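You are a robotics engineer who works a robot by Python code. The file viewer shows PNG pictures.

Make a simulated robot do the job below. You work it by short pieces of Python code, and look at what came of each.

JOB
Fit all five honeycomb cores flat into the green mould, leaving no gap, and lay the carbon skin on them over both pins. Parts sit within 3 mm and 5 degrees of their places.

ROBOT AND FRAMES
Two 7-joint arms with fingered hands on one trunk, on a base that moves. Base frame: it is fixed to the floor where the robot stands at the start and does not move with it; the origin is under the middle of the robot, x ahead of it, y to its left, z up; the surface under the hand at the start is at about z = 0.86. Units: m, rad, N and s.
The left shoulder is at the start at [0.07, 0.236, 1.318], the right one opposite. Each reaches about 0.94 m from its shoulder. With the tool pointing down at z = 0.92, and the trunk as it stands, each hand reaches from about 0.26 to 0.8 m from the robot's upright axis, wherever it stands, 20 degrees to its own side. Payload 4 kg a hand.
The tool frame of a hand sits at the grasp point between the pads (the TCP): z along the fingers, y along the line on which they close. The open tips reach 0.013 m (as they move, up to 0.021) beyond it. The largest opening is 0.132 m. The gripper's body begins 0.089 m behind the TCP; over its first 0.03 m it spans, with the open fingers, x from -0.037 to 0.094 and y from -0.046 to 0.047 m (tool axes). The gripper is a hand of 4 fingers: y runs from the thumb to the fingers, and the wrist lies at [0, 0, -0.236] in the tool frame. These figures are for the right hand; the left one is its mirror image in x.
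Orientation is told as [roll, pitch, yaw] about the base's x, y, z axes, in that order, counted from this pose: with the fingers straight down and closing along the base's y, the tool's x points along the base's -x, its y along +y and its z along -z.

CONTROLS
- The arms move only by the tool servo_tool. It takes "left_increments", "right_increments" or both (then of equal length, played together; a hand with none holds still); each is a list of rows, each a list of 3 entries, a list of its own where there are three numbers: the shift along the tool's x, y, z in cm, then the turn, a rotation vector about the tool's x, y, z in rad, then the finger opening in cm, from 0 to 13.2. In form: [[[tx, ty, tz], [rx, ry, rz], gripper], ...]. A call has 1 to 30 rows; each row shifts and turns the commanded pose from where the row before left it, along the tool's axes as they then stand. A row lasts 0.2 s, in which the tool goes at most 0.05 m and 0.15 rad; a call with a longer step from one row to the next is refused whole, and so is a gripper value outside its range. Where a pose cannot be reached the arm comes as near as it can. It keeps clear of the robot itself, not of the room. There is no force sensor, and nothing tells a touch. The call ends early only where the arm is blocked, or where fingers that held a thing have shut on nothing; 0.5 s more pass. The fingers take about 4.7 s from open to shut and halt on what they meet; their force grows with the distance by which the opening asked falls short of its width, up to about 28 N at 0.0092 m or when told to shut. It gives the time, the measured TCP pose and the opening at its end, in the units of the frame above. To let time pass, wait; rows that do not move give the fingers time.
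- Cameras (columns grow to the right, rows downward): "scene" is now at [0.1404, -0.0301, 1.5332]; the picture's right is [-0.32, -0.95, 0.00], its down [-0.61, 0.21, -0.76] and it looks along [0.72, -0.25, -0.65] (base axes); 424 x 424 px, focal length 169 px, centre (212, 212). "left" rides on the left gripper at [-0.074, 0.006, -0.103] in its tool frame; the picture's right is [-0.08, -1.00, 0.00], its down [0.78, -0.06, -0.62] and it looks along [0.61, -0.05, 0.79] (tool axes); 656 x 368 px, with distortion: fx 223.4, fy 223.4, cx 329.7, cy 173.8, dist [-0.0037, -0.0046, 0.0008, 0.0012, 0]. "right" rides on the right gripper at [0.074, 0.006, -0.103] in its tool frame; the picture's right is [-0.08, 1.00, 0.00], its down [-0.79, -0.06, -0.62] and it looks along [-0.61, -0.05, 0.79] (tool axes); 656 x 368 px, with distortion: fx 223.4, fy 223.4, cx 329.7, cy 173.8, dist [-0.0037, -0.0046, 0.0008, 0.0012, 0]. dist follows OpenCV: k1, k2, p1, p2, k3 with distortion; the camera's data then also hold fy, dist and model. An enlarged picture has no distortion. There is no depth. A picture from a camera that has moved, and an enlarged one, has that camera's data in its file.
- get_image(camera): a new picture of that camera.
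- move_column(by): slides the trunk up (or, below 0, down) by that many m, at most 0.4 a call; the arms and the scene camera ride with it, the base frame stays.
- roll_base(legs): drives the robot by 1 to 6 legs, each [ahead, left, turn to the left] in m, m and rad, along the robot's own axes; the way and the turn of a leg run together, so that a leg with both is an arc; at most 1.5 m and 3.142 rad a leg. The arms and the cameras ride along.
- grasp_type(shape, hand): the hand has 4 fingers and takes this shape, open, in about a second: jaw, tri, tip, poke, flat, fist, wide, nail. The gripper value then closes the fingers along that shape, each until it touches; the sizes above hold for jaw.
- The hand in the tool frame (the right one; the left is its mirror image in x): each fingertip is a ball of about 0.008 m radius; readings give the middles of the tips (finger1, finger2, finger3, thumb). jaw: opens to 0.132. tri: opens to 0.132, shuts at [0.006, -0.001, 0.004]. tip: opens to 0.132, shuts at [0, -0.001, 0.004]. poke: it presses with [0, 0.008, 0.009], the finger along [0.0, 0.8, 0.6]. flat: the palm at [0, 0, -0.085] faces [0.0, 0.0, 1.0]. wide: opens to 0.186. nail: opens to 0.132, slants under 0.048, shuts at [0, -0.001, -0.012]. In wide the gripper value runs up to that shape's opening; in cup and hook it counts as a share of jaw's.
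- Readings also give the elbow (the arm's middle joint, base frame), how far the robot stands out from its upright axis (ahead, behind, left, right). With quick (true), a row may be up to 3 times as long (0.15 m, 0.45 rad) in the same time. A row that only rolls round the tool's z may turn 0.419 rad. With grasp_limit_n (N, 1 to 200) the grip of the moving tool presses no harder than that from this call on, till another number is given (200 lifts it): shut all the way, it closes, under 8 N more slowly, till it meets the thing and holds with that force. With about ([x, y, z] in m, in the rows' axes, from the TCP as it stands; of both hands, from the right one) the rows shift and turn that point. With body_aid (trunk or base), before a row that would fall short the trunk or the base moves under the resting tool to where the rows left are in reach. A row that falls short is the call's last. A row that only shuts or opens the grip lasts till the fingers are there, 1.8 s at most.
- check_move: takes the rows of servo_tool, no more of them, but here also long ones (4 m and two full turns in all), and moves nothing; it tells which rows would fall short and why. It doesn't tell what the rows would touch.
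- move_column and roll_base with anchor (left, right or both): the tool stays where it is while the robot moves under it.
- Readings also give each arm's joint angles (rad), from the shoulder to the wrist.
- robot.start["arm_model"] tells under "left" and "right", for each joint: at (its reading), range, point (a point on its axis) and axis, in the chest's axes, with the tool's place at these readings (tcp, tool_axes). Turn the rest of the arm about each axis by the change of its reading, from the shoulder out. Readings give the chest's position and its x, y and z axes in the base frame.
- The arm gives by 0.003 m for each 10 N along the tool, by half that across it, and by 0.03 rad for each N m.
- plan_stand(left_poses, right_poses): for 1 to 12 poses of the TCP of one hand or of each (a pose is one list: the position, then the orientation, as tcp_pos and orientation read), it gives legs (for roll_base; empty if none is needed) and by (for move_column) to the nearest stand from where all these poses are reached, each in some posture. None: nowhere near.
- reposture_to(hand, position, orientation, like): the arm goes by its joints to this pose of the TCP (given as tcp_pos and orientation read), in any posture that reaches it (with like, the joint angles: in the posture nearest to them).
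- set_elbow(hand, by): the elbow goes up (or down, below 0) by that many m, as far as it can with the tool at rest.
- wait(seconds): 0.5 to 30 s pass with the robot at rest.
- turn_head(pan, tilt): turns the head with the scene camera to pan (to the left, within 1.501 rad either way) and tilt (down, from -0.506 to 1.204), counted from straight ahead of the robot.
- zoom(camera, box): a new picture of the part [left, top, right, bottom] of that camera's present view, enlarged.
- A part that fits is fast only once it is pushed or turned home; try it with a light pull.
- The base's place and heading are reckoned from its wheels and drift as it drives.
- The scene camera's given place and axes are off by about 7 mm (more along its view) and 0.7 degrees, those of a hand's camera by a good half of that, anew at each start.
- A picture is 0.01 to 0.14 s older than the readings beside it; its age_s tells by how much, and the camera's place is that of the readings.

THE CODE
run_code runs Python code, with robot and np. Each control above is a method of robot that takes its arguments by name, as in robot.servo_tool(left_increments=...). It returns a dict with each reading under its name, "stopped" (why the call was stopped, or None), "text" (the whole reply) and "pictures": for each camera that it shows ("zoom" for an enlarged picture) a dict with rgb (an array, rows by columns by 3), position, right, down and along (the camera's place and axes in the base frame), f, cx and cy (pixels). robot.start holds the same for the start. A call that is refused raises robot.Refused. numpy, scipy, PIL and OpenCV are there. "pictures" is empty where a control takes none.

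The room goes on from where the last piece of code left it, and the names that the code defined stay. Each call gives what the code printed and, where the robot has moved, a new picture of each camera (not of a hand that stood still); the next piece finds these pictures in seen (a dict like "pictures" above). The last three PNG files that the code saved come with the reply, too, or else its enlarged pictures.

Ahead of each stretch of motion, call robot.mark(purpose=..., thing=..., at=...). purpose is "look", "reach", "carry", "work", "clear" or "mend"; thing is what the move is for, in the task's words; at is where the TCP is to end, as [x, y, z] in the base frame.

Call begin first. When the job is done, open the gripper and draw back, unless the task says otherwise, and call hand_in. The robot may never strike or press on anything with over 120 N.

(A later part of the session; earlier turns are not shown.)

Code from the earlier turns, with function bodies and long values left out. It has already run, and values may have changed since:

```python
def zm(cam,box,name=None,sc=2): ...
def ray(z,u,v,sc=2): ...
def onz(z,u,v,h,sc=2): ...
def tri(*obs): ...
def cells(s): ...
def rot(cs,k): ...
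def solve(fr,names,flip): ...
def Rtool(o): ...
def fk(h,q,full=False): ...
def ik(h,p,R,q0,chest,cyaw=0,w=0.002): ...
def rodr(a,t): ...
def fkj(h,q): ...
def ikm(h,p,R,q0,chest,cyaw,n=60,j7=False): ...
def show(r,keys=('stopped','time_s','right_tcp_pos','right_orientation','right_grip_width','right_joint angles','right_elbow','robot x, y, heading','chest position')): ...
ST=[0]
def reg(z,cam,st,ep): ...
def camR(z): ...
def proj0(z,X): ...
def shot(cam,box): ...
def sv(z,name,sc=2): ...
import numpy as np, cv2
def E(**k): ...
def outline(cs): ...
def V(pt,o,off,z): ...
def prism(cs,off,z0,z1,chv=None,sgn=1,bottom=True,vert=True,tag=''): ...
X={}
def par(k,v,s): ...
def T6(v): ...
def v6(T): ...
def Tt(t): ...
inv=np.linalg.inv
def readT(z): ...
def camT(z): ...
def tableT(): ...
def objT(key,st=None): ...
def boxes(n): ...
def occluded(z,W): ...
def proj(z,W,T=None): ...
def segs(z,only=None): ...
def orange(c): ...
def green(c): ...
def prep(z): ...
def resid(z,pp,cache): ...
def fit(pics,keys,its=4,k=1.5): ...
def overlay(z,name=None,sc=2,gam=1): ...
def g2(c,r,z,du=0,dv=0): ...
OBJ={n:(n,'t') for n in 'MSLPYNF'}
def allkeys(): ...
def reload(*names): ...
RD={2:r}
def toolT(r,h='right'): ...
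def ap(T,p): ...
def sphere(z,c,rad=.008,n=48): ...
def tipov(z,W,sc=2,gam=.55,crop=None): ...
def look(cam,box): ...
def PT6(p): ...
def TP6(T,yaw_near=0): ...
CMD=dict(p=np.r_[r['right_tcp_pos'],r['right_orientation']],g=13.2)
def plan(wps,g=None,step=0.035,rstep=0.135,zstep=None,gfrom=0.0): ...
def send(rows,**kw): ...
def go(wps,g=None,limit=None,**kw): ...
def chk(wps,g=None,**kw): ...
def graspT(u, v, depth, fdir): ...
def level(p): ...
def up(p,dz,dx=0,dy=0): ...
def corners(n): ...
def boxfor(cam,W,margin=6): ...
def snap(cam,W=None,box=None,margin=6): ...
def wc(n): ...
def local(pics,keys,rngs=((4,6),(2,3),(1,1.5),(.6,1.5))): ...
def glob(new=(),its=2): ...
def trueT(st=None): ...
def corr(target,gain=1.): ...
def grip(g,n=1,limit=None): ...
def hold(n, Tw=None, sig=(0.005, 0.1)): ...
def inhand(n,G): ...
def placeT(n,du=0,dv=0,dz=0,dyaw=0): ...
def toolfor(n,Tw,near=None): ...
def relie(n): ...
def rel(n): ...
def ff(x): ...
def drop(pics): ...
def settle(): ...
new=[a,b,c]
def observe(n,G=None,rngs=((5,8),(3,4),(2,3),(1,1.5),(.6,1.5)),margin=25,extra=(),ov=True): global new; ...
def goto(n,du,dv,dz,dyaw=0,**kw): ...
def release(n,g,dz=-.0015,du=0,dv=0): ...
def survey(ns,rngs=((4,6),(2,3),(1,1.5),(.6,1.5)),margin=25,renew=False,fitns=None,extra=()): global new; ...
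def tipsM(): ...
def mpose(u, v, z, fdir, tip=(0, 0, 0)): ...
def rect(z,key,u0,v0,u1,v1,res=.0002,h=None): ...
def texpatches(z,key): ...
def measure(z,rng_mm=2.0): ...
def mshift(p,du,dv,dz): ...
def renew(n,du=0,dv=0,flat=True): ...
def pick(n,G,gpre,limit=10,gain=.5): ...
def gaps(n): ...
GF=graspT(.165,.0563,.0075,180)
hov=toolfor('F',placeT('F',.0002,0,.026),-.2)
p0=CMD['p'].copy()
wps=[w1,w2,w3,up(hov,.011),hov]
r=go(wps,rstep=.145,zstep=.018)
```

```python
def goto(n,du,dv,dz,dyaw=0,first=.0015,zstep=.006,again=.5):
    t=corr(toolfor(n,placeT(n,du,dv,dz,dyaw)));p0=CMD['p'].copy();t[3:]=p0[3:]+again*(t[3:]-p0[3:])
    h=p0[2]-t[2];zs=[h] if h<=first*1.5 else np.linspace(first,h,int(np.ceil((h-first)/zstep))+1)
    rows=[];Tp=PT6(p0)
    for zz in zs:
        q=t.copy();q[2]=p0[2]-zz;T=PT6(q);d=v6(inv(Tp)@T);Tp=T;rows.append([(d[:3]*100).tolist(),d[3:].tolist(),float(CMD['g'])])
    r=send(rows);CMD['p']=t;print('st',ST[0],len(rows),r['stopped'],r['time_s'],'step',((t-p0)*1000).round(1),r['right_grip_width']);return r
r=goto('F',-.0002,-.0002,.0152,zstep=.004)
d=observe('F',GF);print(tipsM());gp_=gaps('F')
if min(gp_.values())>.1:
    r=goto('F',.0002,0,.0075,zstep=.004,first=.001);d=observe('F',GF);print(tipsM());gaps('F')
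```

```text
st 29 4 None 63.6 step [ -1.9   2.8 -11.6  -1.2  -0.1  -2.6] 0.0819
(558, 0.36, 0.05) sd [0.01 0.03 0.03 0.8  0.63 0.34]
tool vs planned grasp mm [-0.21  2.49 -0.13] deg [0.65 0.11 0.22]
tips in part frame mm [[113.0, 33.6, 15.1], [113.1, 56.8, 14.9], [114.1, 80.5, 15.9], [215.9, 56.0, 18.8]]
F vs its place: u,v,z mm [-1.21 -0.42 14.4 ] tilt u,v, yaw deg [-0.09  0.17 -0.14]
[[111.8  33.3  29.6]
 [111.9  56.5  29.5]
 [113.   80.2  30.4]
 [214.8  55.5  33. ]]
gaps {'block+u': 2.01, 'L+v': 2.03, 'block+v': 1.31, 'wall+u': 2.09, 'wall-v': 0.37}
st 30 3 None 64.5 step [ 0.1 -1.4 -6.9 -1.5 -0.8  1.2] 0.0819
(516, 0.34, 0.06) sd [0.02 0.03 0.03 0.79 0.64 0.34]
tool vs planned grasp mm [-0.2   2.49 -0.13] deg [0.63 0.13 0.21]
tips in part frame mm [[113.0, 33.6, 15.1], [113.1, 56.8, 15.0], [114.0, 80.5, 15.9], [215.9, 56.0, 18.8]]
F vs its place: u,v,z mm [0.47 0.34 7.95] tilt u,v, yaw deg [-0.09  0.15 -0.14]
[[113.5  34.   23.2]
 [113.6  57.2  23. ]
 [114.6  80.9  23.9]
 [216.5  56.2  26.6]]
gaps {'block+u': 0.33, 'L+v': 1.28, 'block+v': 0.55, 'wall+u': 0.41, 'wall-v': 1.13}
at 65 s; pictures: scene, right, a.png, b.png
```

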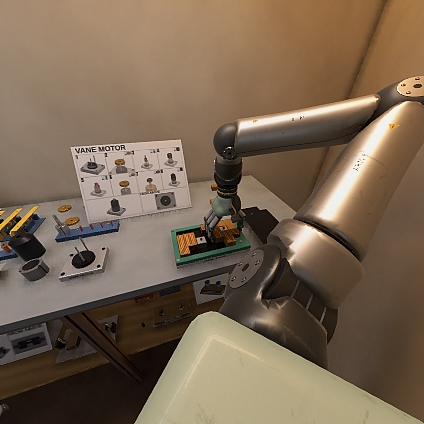

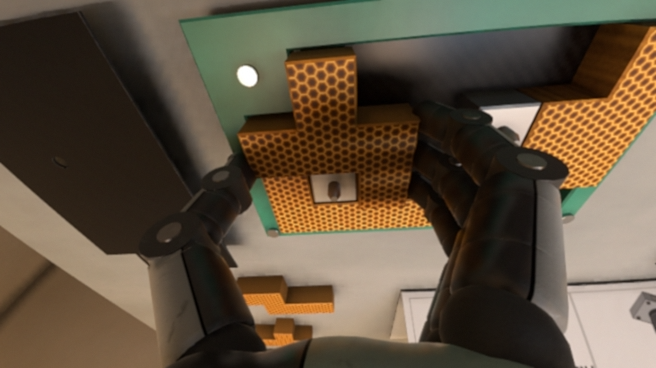

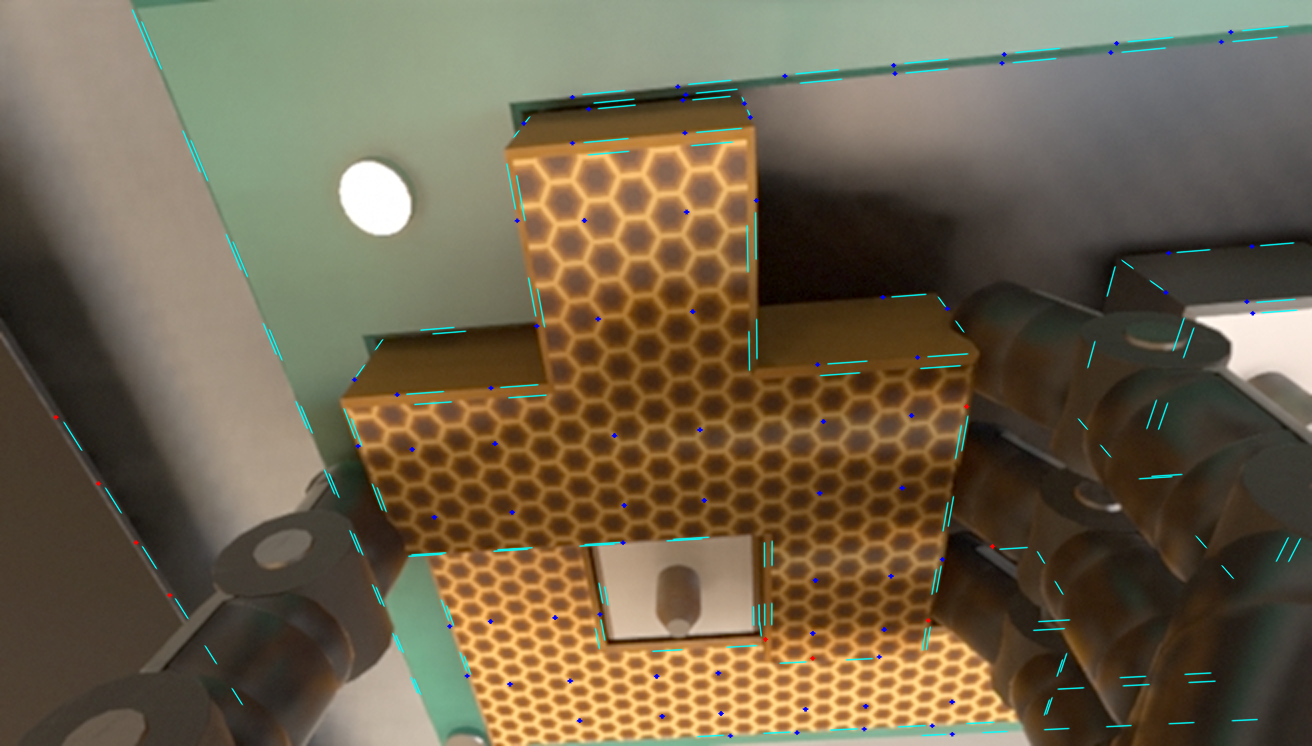

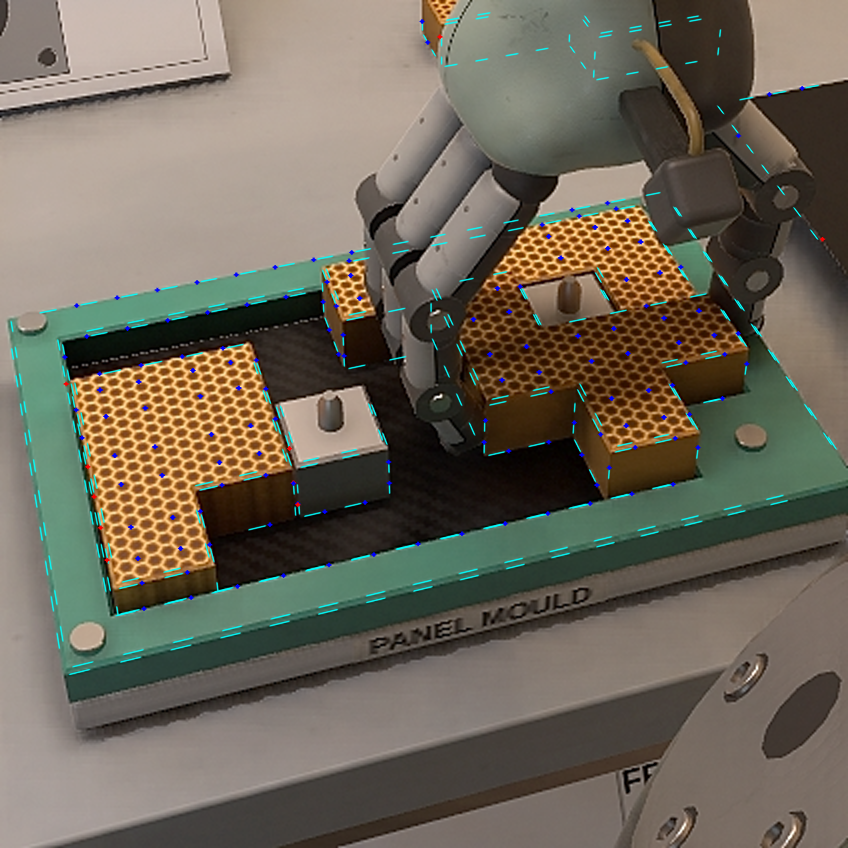

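```python
robot.mark(purpose='clear',thing='F-shaped honeycomb core',at=up(CMD['p'],.028)[:3].tolist())
r=release('F',9.7,dz=-.001)
renew('L');renew('P')
survey('F',fitns='FLP');print(glob(new,1));rel('F');rel('L');rel('P');gaps('F')
GY=graspT(.102,.030,.008,-90)
gy=level(TP6(objT(OBJ['Y'])@GY,-1.9));print(gy,np.degrees(gy[5]))
p0=CMD['p'].copy();w1=level(up(p0,.03));w1[5]-=.02
w2=level((p0+gy)/2);w2[2]=.942
w3=up(gy,.042,-.015,.008);w3[5]+=.08
wps=[w1,w2,w3,up(gy,.028)];chk(wps+[gy],7,rstep=.145,zstep=.018)
```

```text
F vs its place: u,v,z mm [0.47 0.34 7.95] tilt u,v, yaw deg [-0.09  0.15 -0.14]
st 31 None 66.2 [0.4941, -0.1978, 0.9004] 0.0954 [[0.0235, 0.057, 0.0045], [0.0009, 0.0564, 0.0049], [-0.0229, 0.0569, 0.0049], [-0.0001, -0.0583, 0.0024]]
(511, 0.36, 0.05)
F vs its place: u,v,z mm [-0.36  1.07 -1.37] tilt u,v, yaw deg [ 0.21 -0.05 -0.26]
(12568, 0.31, 0.04)
F vs its place: u,v,z mm [-0.28  1.05 -1.31] tilt u,v, yaw deg [ 0.21 -0.07 -0.27]
L vs its place: u,v,z mm [-0.07  2.04 -1.2 ] tilt u,v, yaw deg [ 0.25 -0.05  0.07]
P vs its place: u,v,z mm [-0.62  1.13 -1.51] tilt u,v, yaw deg [ 0.23 -0.08  0.42]
gaps {'block+u': 0.98, 'L+v': 1.68, 'block+v': -0.18, 'wall+u': 1.12, 'wall-v': 1.73}
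[ 0.8259 -0.3804  0.8793  0.      0.     -1.8822] -107.84451717253572
17 every row is in reach
right fingertips at the last pose, as now bent (base frame): [[0.888, -0.376, 0.874], [0.88, -0.397, 0.874], [0.873, -0.419, 0.874], [0.772, -0.363, 0.876]]
at 66 s; pictures: scene, right, a.png, b.png
```

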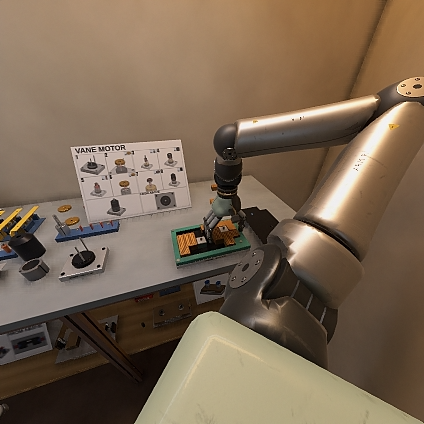

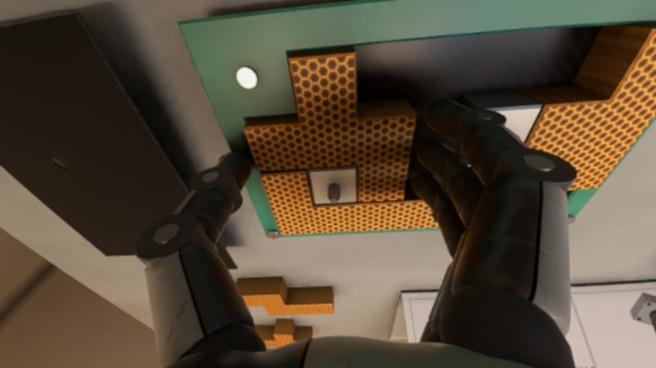

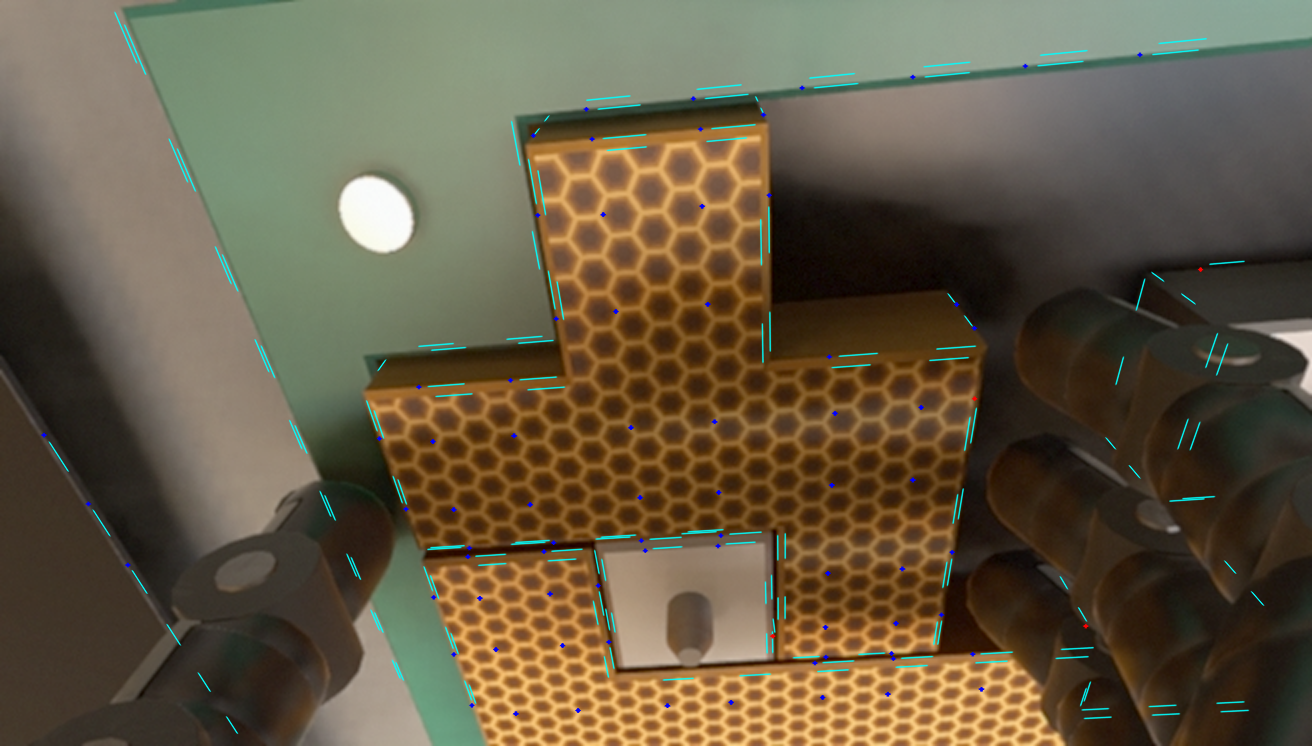

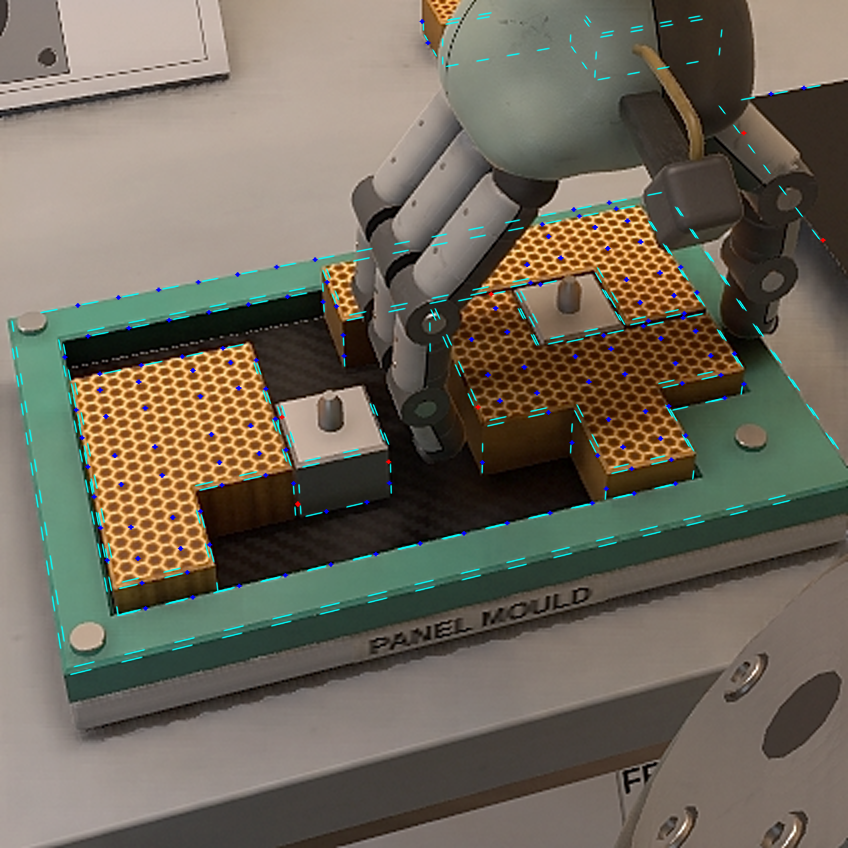

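```python
def lastkey(n,before): return max([k for k in X if isinstance(k,tuple) and k[:2]==(n,'m') and k[2]<before],key=lambda k:k[2])
for n in 'LP':
    del X[OBJ[n]];OBJ[n]=lastkey(n,ST[0])
for z in new: z['objs']=list(OBJ.values())
X[OBJ['F']][1:3]=[0,-.0003]
print(local(new,[OBJ['F']],((2,6),(2,3),(1,1.5),(.6,1.5))));print(glob(new,1));rel('F');rel('L');rel('P');gaps('F');print(tipsM())
overlay(new[0],'c.png',gam=.7)
robot.mark(purpose='reach',thing='Y-shaped honeycomb core',at=gy[:3].tolist())
r=go(wps,7.2,rstep=.145,zstep=.018,gfrom=.2)
survey('Y',fitns='');print(glob(new,1))
print('tool off the grasp (tool axes)',v6(inv(objT(OBJ['Y'])@GY)@trueT())*1000)
```

```text
(530, 0.3, 0.05)
(12584, 0.3, 0.04)
F vs its place: u,v,z mm [-0.2   0.02 -0.44] tilt u,v, yaw deg [ 0.16  0.06 -0.19]
L vs its place: u,v,z mm [-0.07  0.91 -0.29] tilt u,v, yaw deg [0.16 0.06 0.11]
P vs its place: u,v,z mm [-0.47 -0.16 -0.27] tilt u,v, yaw deg [0.13 0.05 0.47]
gaps {'block+u': 0.96, 'L+v': 1.61, 'block+v': 0.86, 'wall+u': 1.06, 'wall-v': 0.76}
[[105.8  33.2  22.8]
 [106.5  55.7  22.3]
 [106.2  79.5  22.2]
 [221.2  56.   25.9]]
st 32 rows 15 stopped None t 70.4 tcp [ 0.8262 -0.3808  0.9068  0.     -0.002  -1.878 ] err mm/mrad [ 0.3 -0.4 -0.5  0.  -2.   4.2] grip 0.0722 q [-1.136, 2.199, -0.335, 0.286, -0.529, 1.527, 2.538] elbow [0.513, -0.2154, 1.1283] chest z 1.0722
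(450, 0.3, 0.06)
(13034, 0.3, 0.04)
tool off the grasp (tool axes) [ -0.7987   2.0356 -28.4323   0.8896  -0.2883  -3.3848]
at 70 s; pictures: scene, right, c.png, a.png, b.png
```

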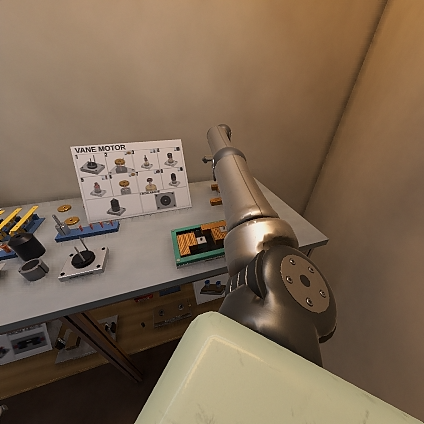

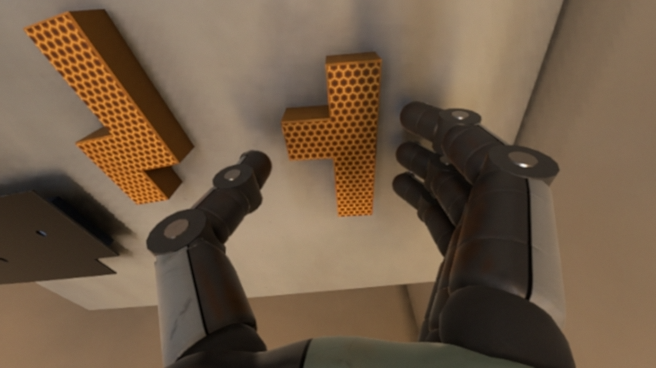

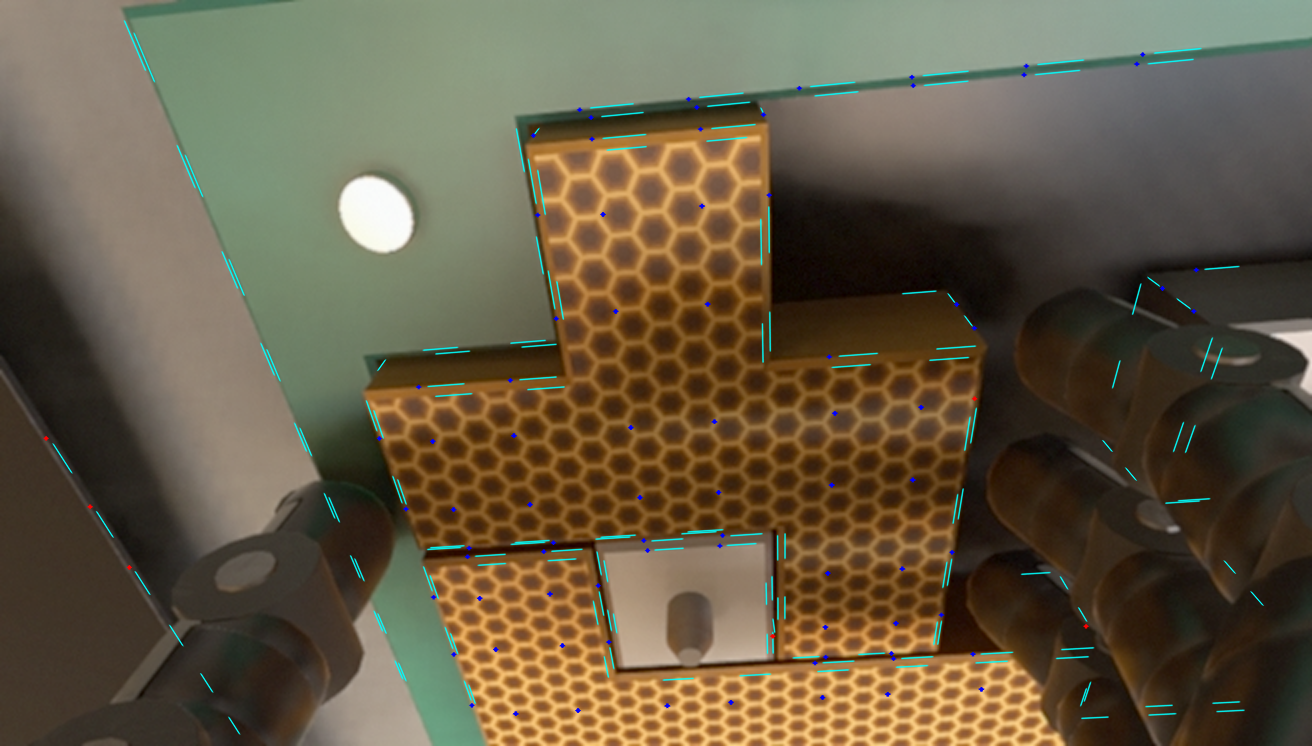

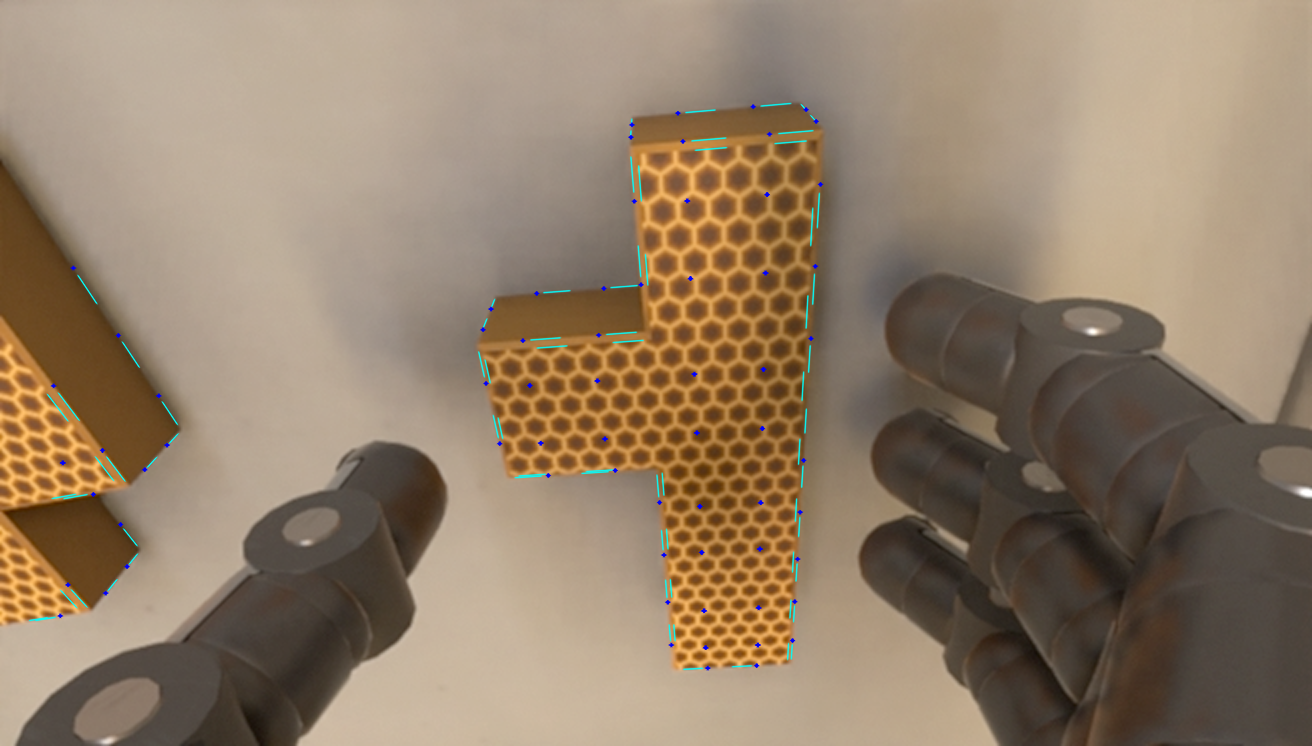

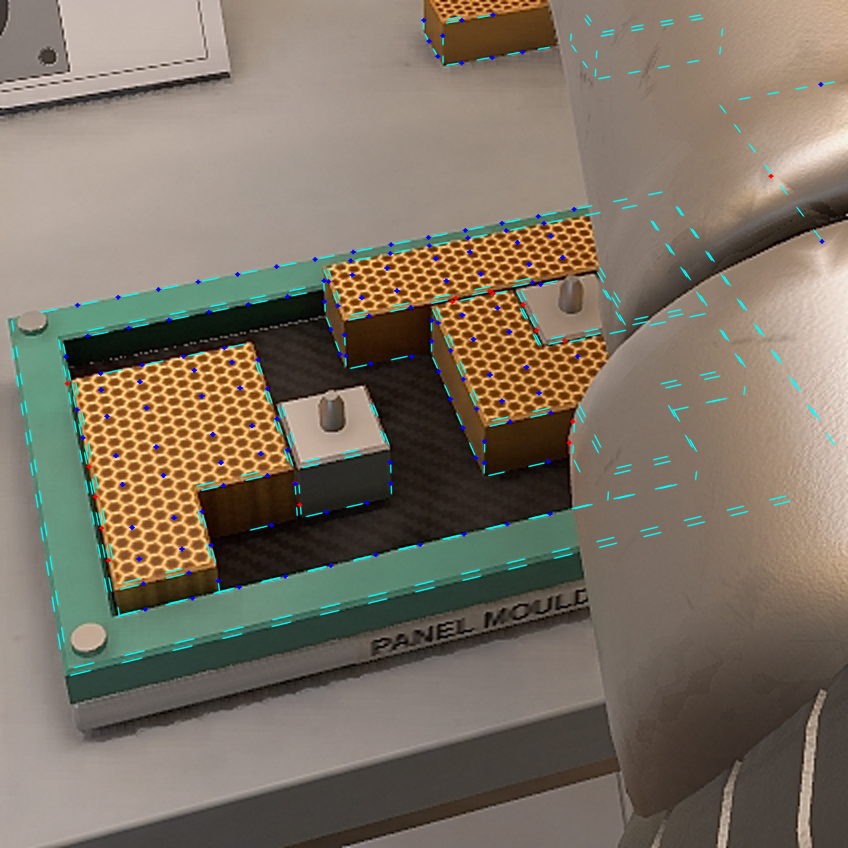

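```python
r=pick('Y',GY,6.9);print(glob(new,1))
hov=toolfor('Y',placeT('Y',0,-.0003,.027),1.37);print(hov)
p0=CMD['p'].copy()
w1=up(p0,.036,-.012,.006);w1[5]+=.04
w2=p0*.6+hov*.4;w2[2]=.946
w3=mshift(hov,5,8,20);w3[5]-=.15
wps=[w1,w2,w3,up(hov,.011),hov];chk(wps+[up(hov,-.018)],rstep=.148,zstep=.018)
```

```text
st 33 rows 3 stopped None t 71.4 tcp [ 0.8271 -0.3803  0.8785 -0.002  -0.002  -1.878 ] err mm/mrad [ 1.1 -0.1 -0.6 -3.  -2.2  6.5] grip 0.0686 q [-1.066, 2.196, -0.347, 0.435, -0.452, 1.405, 2.615] elbow [0.5109, -0.2147, 1.14] chest z 1.0723
st 34 grip 0.0542 None t 72.8 [0.8271, -0.3803, 0.8785] [[0.0232, 0.0348, 0.0051], [-0.0004, 0.0348, 0.0049], [-0.0232, 0.0343, 0.0052], [0.0002, -0.0361, 0.0043]]
(432, 0.27, 0.06) sd [0.04 0.03 0.04 1.22 0.68 0.31]
tool vs planned grasp mm [-1.14  1.42  0.08] deg [-0.19 -0.14 -0.07]
tips in part frame mm [[124.1, -6.2, 15.0], [100.5, -6.2, 15.3], [77.7, -5.8, 15.0], [101.0, 64.7, 15.6]]
Y vs its place: u,v,z mm [192.71 404.34 -13.88] tilt u,v, yaw deg [  0.12   0.33 173.62]
(13466, 0.3, 0.04)
[ 0.4796 -0.1319  0.921   0.0038 -0.0028  1.3715]
27 every row is in reach
right fingertips at the last pose, as now bent (base frame): [[0.441, -0.149, 0.898], [0.446, -0.126, 0.898], [0.45, -0.104, 0.898], [0.516, -0.14, 0.898]]
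at 73 s; pictures: scene, right, a.png, b.png
```

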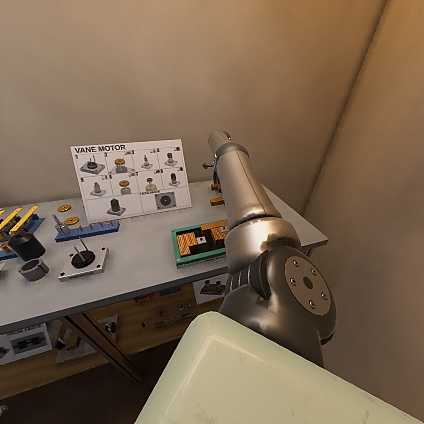

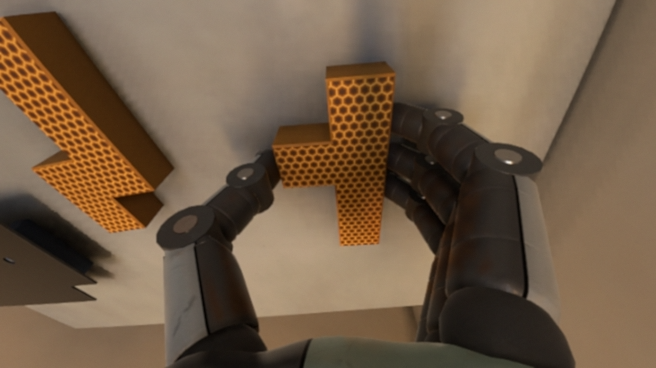

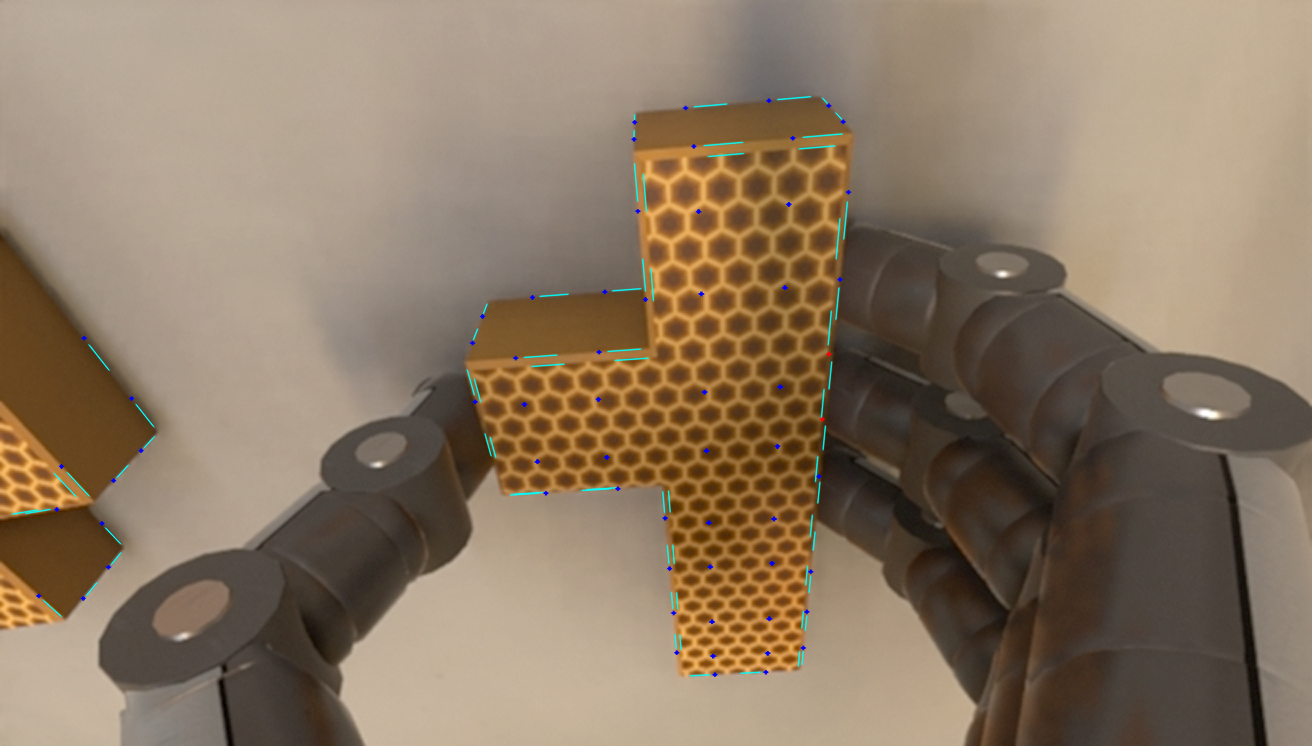

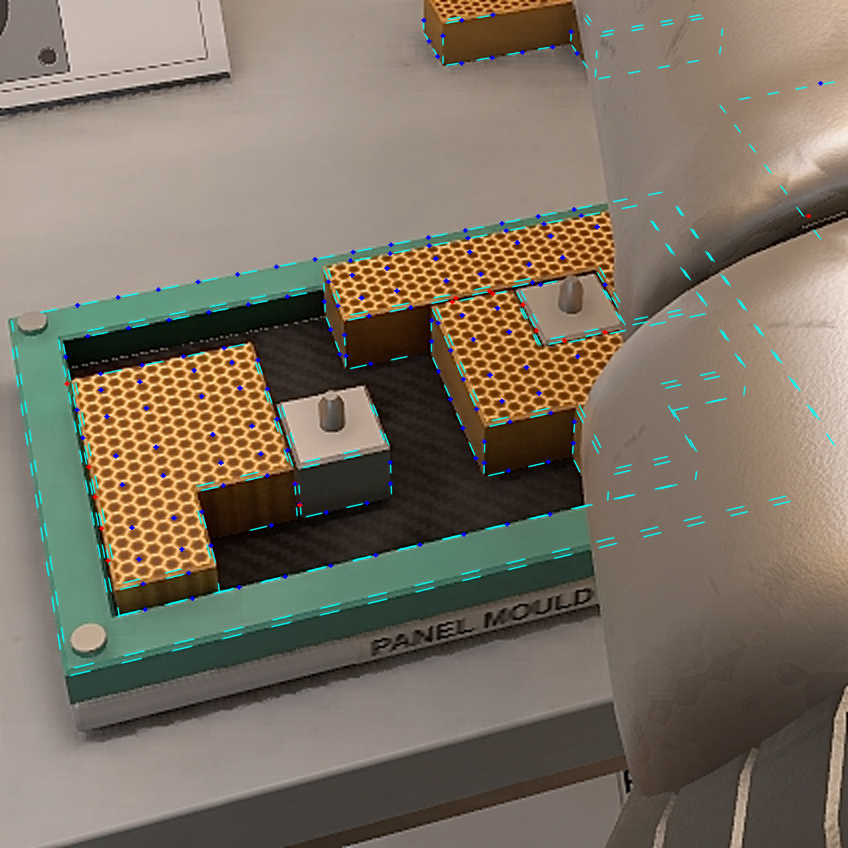

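```python
robot.mark(purpose='carry',thing='Y-shaped honeycomb core',at=up(hov,-.018)[:3].tolist())
r=go(wps,rstep=.148,zstep=.018)
RG=((5,8),(3,6),(2,6),(2,3),(1.2,2),(1,1.5),(.6,1.5))
observe('Y',GY,RG);print(tipsM());gaps('Y')
```

```text
st 35 rows 26 stopped None t 79.1 tcp [ 0.4801 -0.1329  0.9213  0.006  -0.001   1.37  ] err mm/mrad [ 0.5 -1.   0.3  2.2  1.8 -1.5] grip 0.0544 q [0.485, 2.307, -0.318, 2.426, -1.208, 0.609, -0.103] elbow [0.2794, -0.344, 1.2857] chest z 1.0721
(508, 0.38, 0.03) sd [0.03 0.03 0.03 1.18 0.6  0.3 ]
tool vs planned grasp mm [-1.22  1.43  0.13] deg [-0.19 -0.24 -0.09]
tips in part frame mm [[124.0, -6.2, 14.9], [100.4, -6.2, 15.2], [77.6, -5.8, 15.0], [100.9, 64.7, 15.6]]
Y vs its place: u,v,z mm [ 0.59 -0.49 27.44] tilt u,v, yaw deg [ 0.01 -0.17 -0.13]
[[124.5  -6.8  42.5]
 [100.9  -6.8  42.7]
 [ 78.1  -6.2  42.4]
 [101.5  64.1  43.1]]
gaps {'F+u': 0.01, 'block-u': 1.52, 'P-u': 1.52, 'P+v': 1.16, 'wall-v': 0.28, 'block+v': 1.33, 'F+v': 1.58}
at 79 s; pictures: scene, right, a.png, b.png
```

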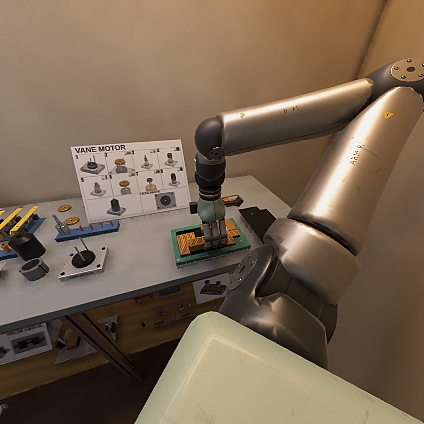

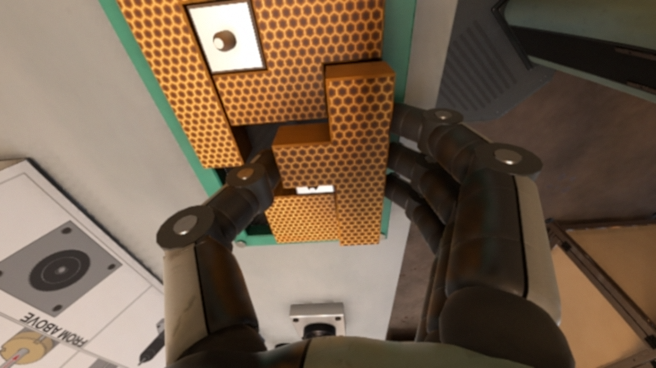

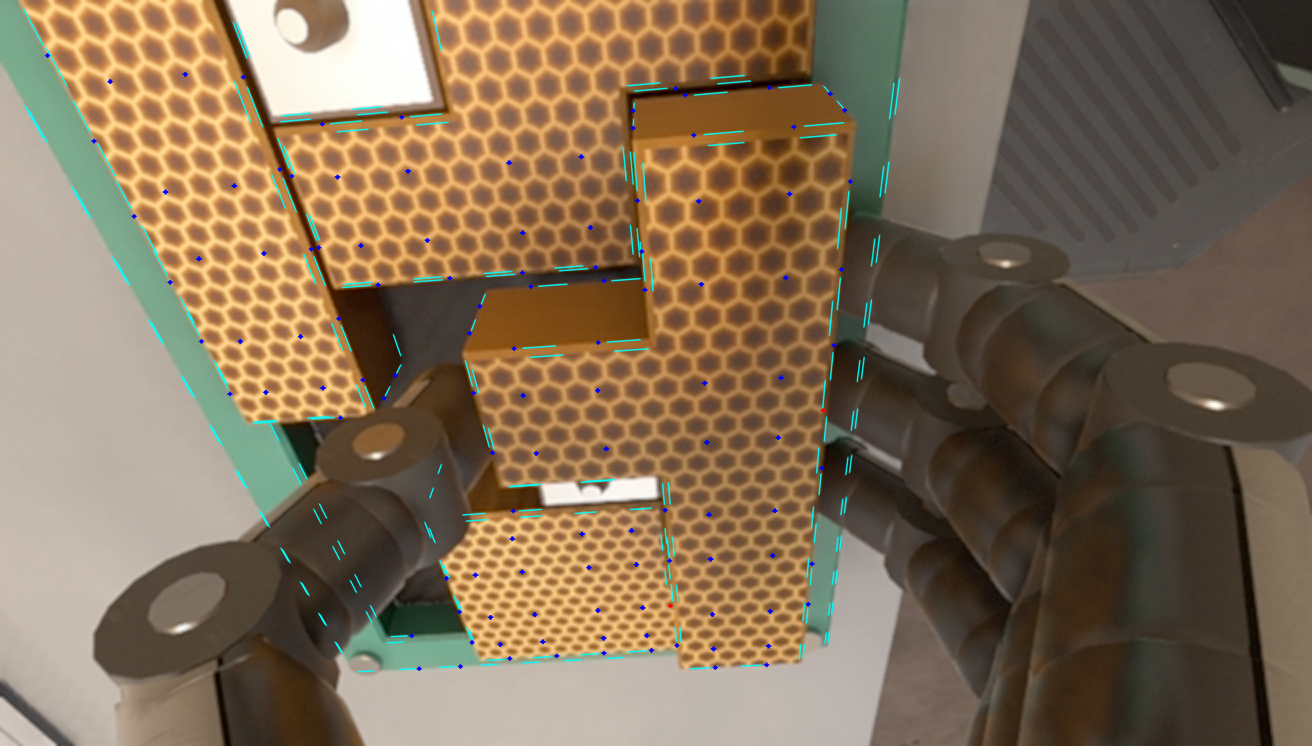

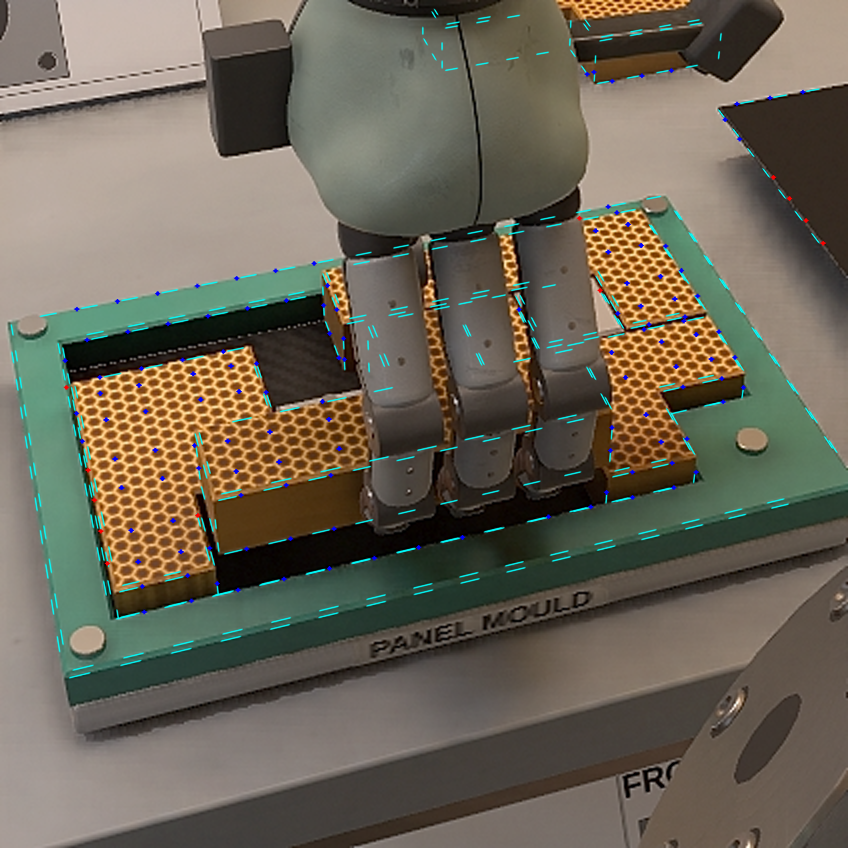

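```python
r=goto('Y',-.0001,-.0003,.0243,zstep=.004)
d=observe('Y',GY,RG);gp_=gaps('Y')
if min(v for k,v in gp_.items() if k[:4]!='wall')>.15:
    r=goto('Y',-.00015,-.0002,.0095,zstep=.004,first=.001);d=observe('Y',GY,RG);print(tipsM());gaps('Y')
```

```text
st 36 2 None 79.7 step [ 0.3  0.6 -3.2  0.1 -1.5  1.1] 0.0544
(501, 0.36, 0.04) sd [0.03 0.03 0.03 1.18 0.6  0.3 ]
tool vs planned grasp mm [-1.22  1.43  0.14] deg [-0.2  -0.24 -0.1 ]
tips in part frame mm [[124.0, -6.2, 14.9], [100.4, -6.2, 15.2], [77.6, -5.8, 15.0], [100.9, 64.7, 15.6]]
Y vs its place: u,v,z mm [ 0.56  0.31 24.61] tilt u,v, yaw deg [ 0.05 -0.17 -0.15]
gaps {'F+u': 0.05, 'block-u': 1.49, 'P-u': 1.49, 'P+v': 0.35, 'wall-v': 1.07, 'block+v': 0.52, 'F+v': 0.8}
at 80 s; pictures: scene, a.png, b.png
```

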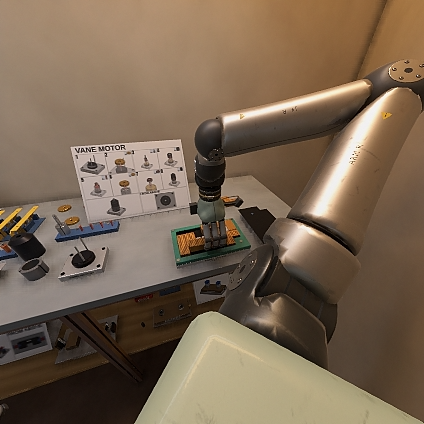

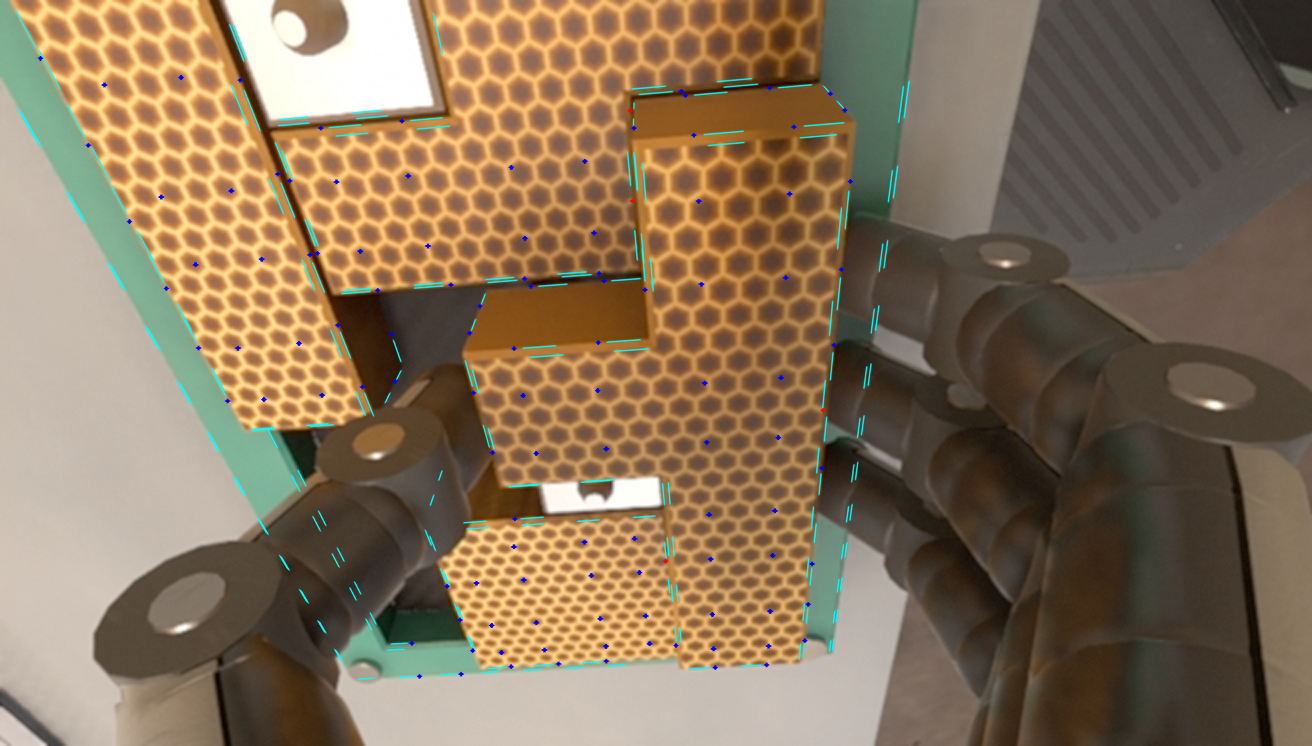

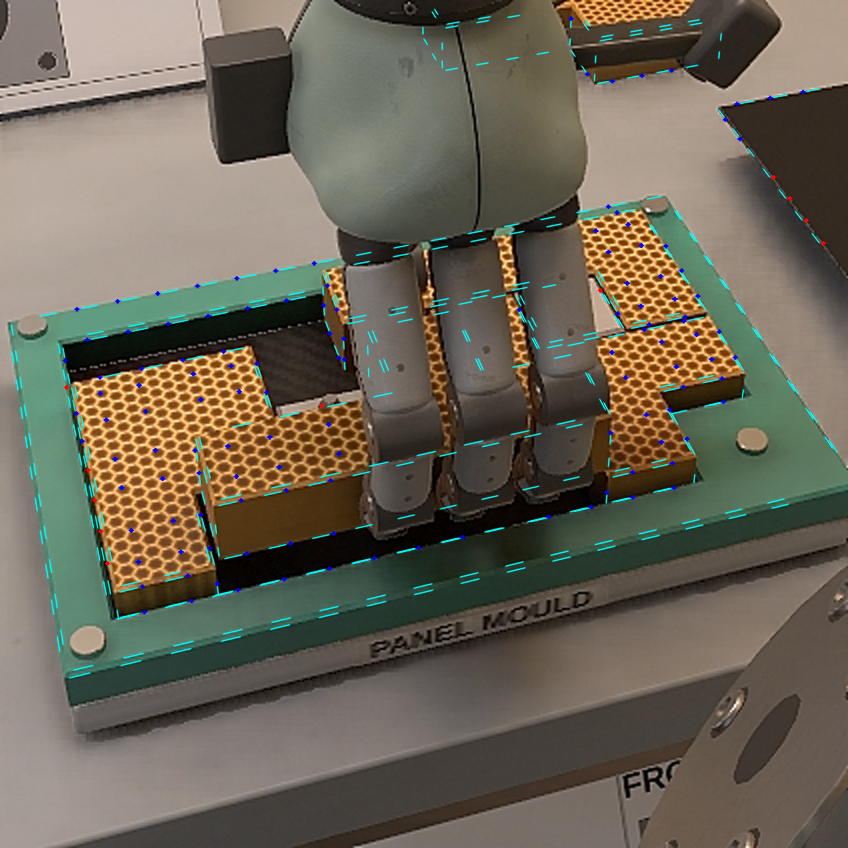

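```python
r=goto('Y',-.0001,-.0001,.015,zstep=.003,first=.0006)
d=observe('Y',GY,RG);gp_=gaps('Y')
if min(gp_.values())>-.05 and d[2]<.0165:
    r=goto('Y',-.00015,-.0002,.0095,zstep=.004,first=.001);d=observe('Y',GY,RG);print(tipsM());gaps('Y')
```

```text
st 37 5 None 81.0 step [-0.2  0.7 -9.6  0.4 -1.4  1.3] 0.0544
(483, 0.36, 0.06) sd [0.04 0.03 0.03 1.21 0.64 0.3 ]
tool vs planned grasp mm [-1.24  1.43  0.15] deg [-0.15 -0.25 -0.09]
tips in part frame mm [[124.0, -6.2, 14.9], [100.4, -6.2, 15.2], [77.6, -5.8, 15.0], [100.9, 64.7, 15.6]]
Y vs its place: u,v,z mm [-0.53 -0.31 14.7 ] tilt u,v, yaw deg [-0.04  0.09  0.21]
gaps {'F+u': 1.02, 'block-u': 0.23, 'P-u': 0.52, 'P+v': 1.33, 'wall-v': 0.37, 'block+v': 1.23, 'F+v': 1.07}
st 38 3 None 81.9 step [-0.  -0.4 -5.2 -0.4  0.8 -1.8] 0.0544
(496, 0.39, 0.05) sd [0.04 0.03 0.03 1.19 0.64 0.3 ]
tool vs planned grasp mm [-1.25  1.45  0.17] deg [-0.12 -0.3  -0.08]
tips in part frame mm [[124.0, -6.2, 14.8], [100.4, -6.3, 15.1], [77.6, -5.8, 15.0], [100.9, 64.6, 15.6]]
Y vs its place: u,v,z mm [-0.63 -0.5   9.33] tilt u,v, yaw deg [-0.06  0.04  0.23]
[[123.5  -6.6  24.2]
 [ 99.9  -6.7  24.5]
 [ 77.1  -6.3  24.3]
 [100.1  64.2  24.9]]
gaps {'F+u': 1.11, 'block-u': 0.12, 'P-u': 0.42, 'P+v': 1.55, 'wall-v': 0.16, 'block+v': 1.42, 'F+v': 1.24}
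at 82 s; pictures: scene, right, a.png, b.png
```

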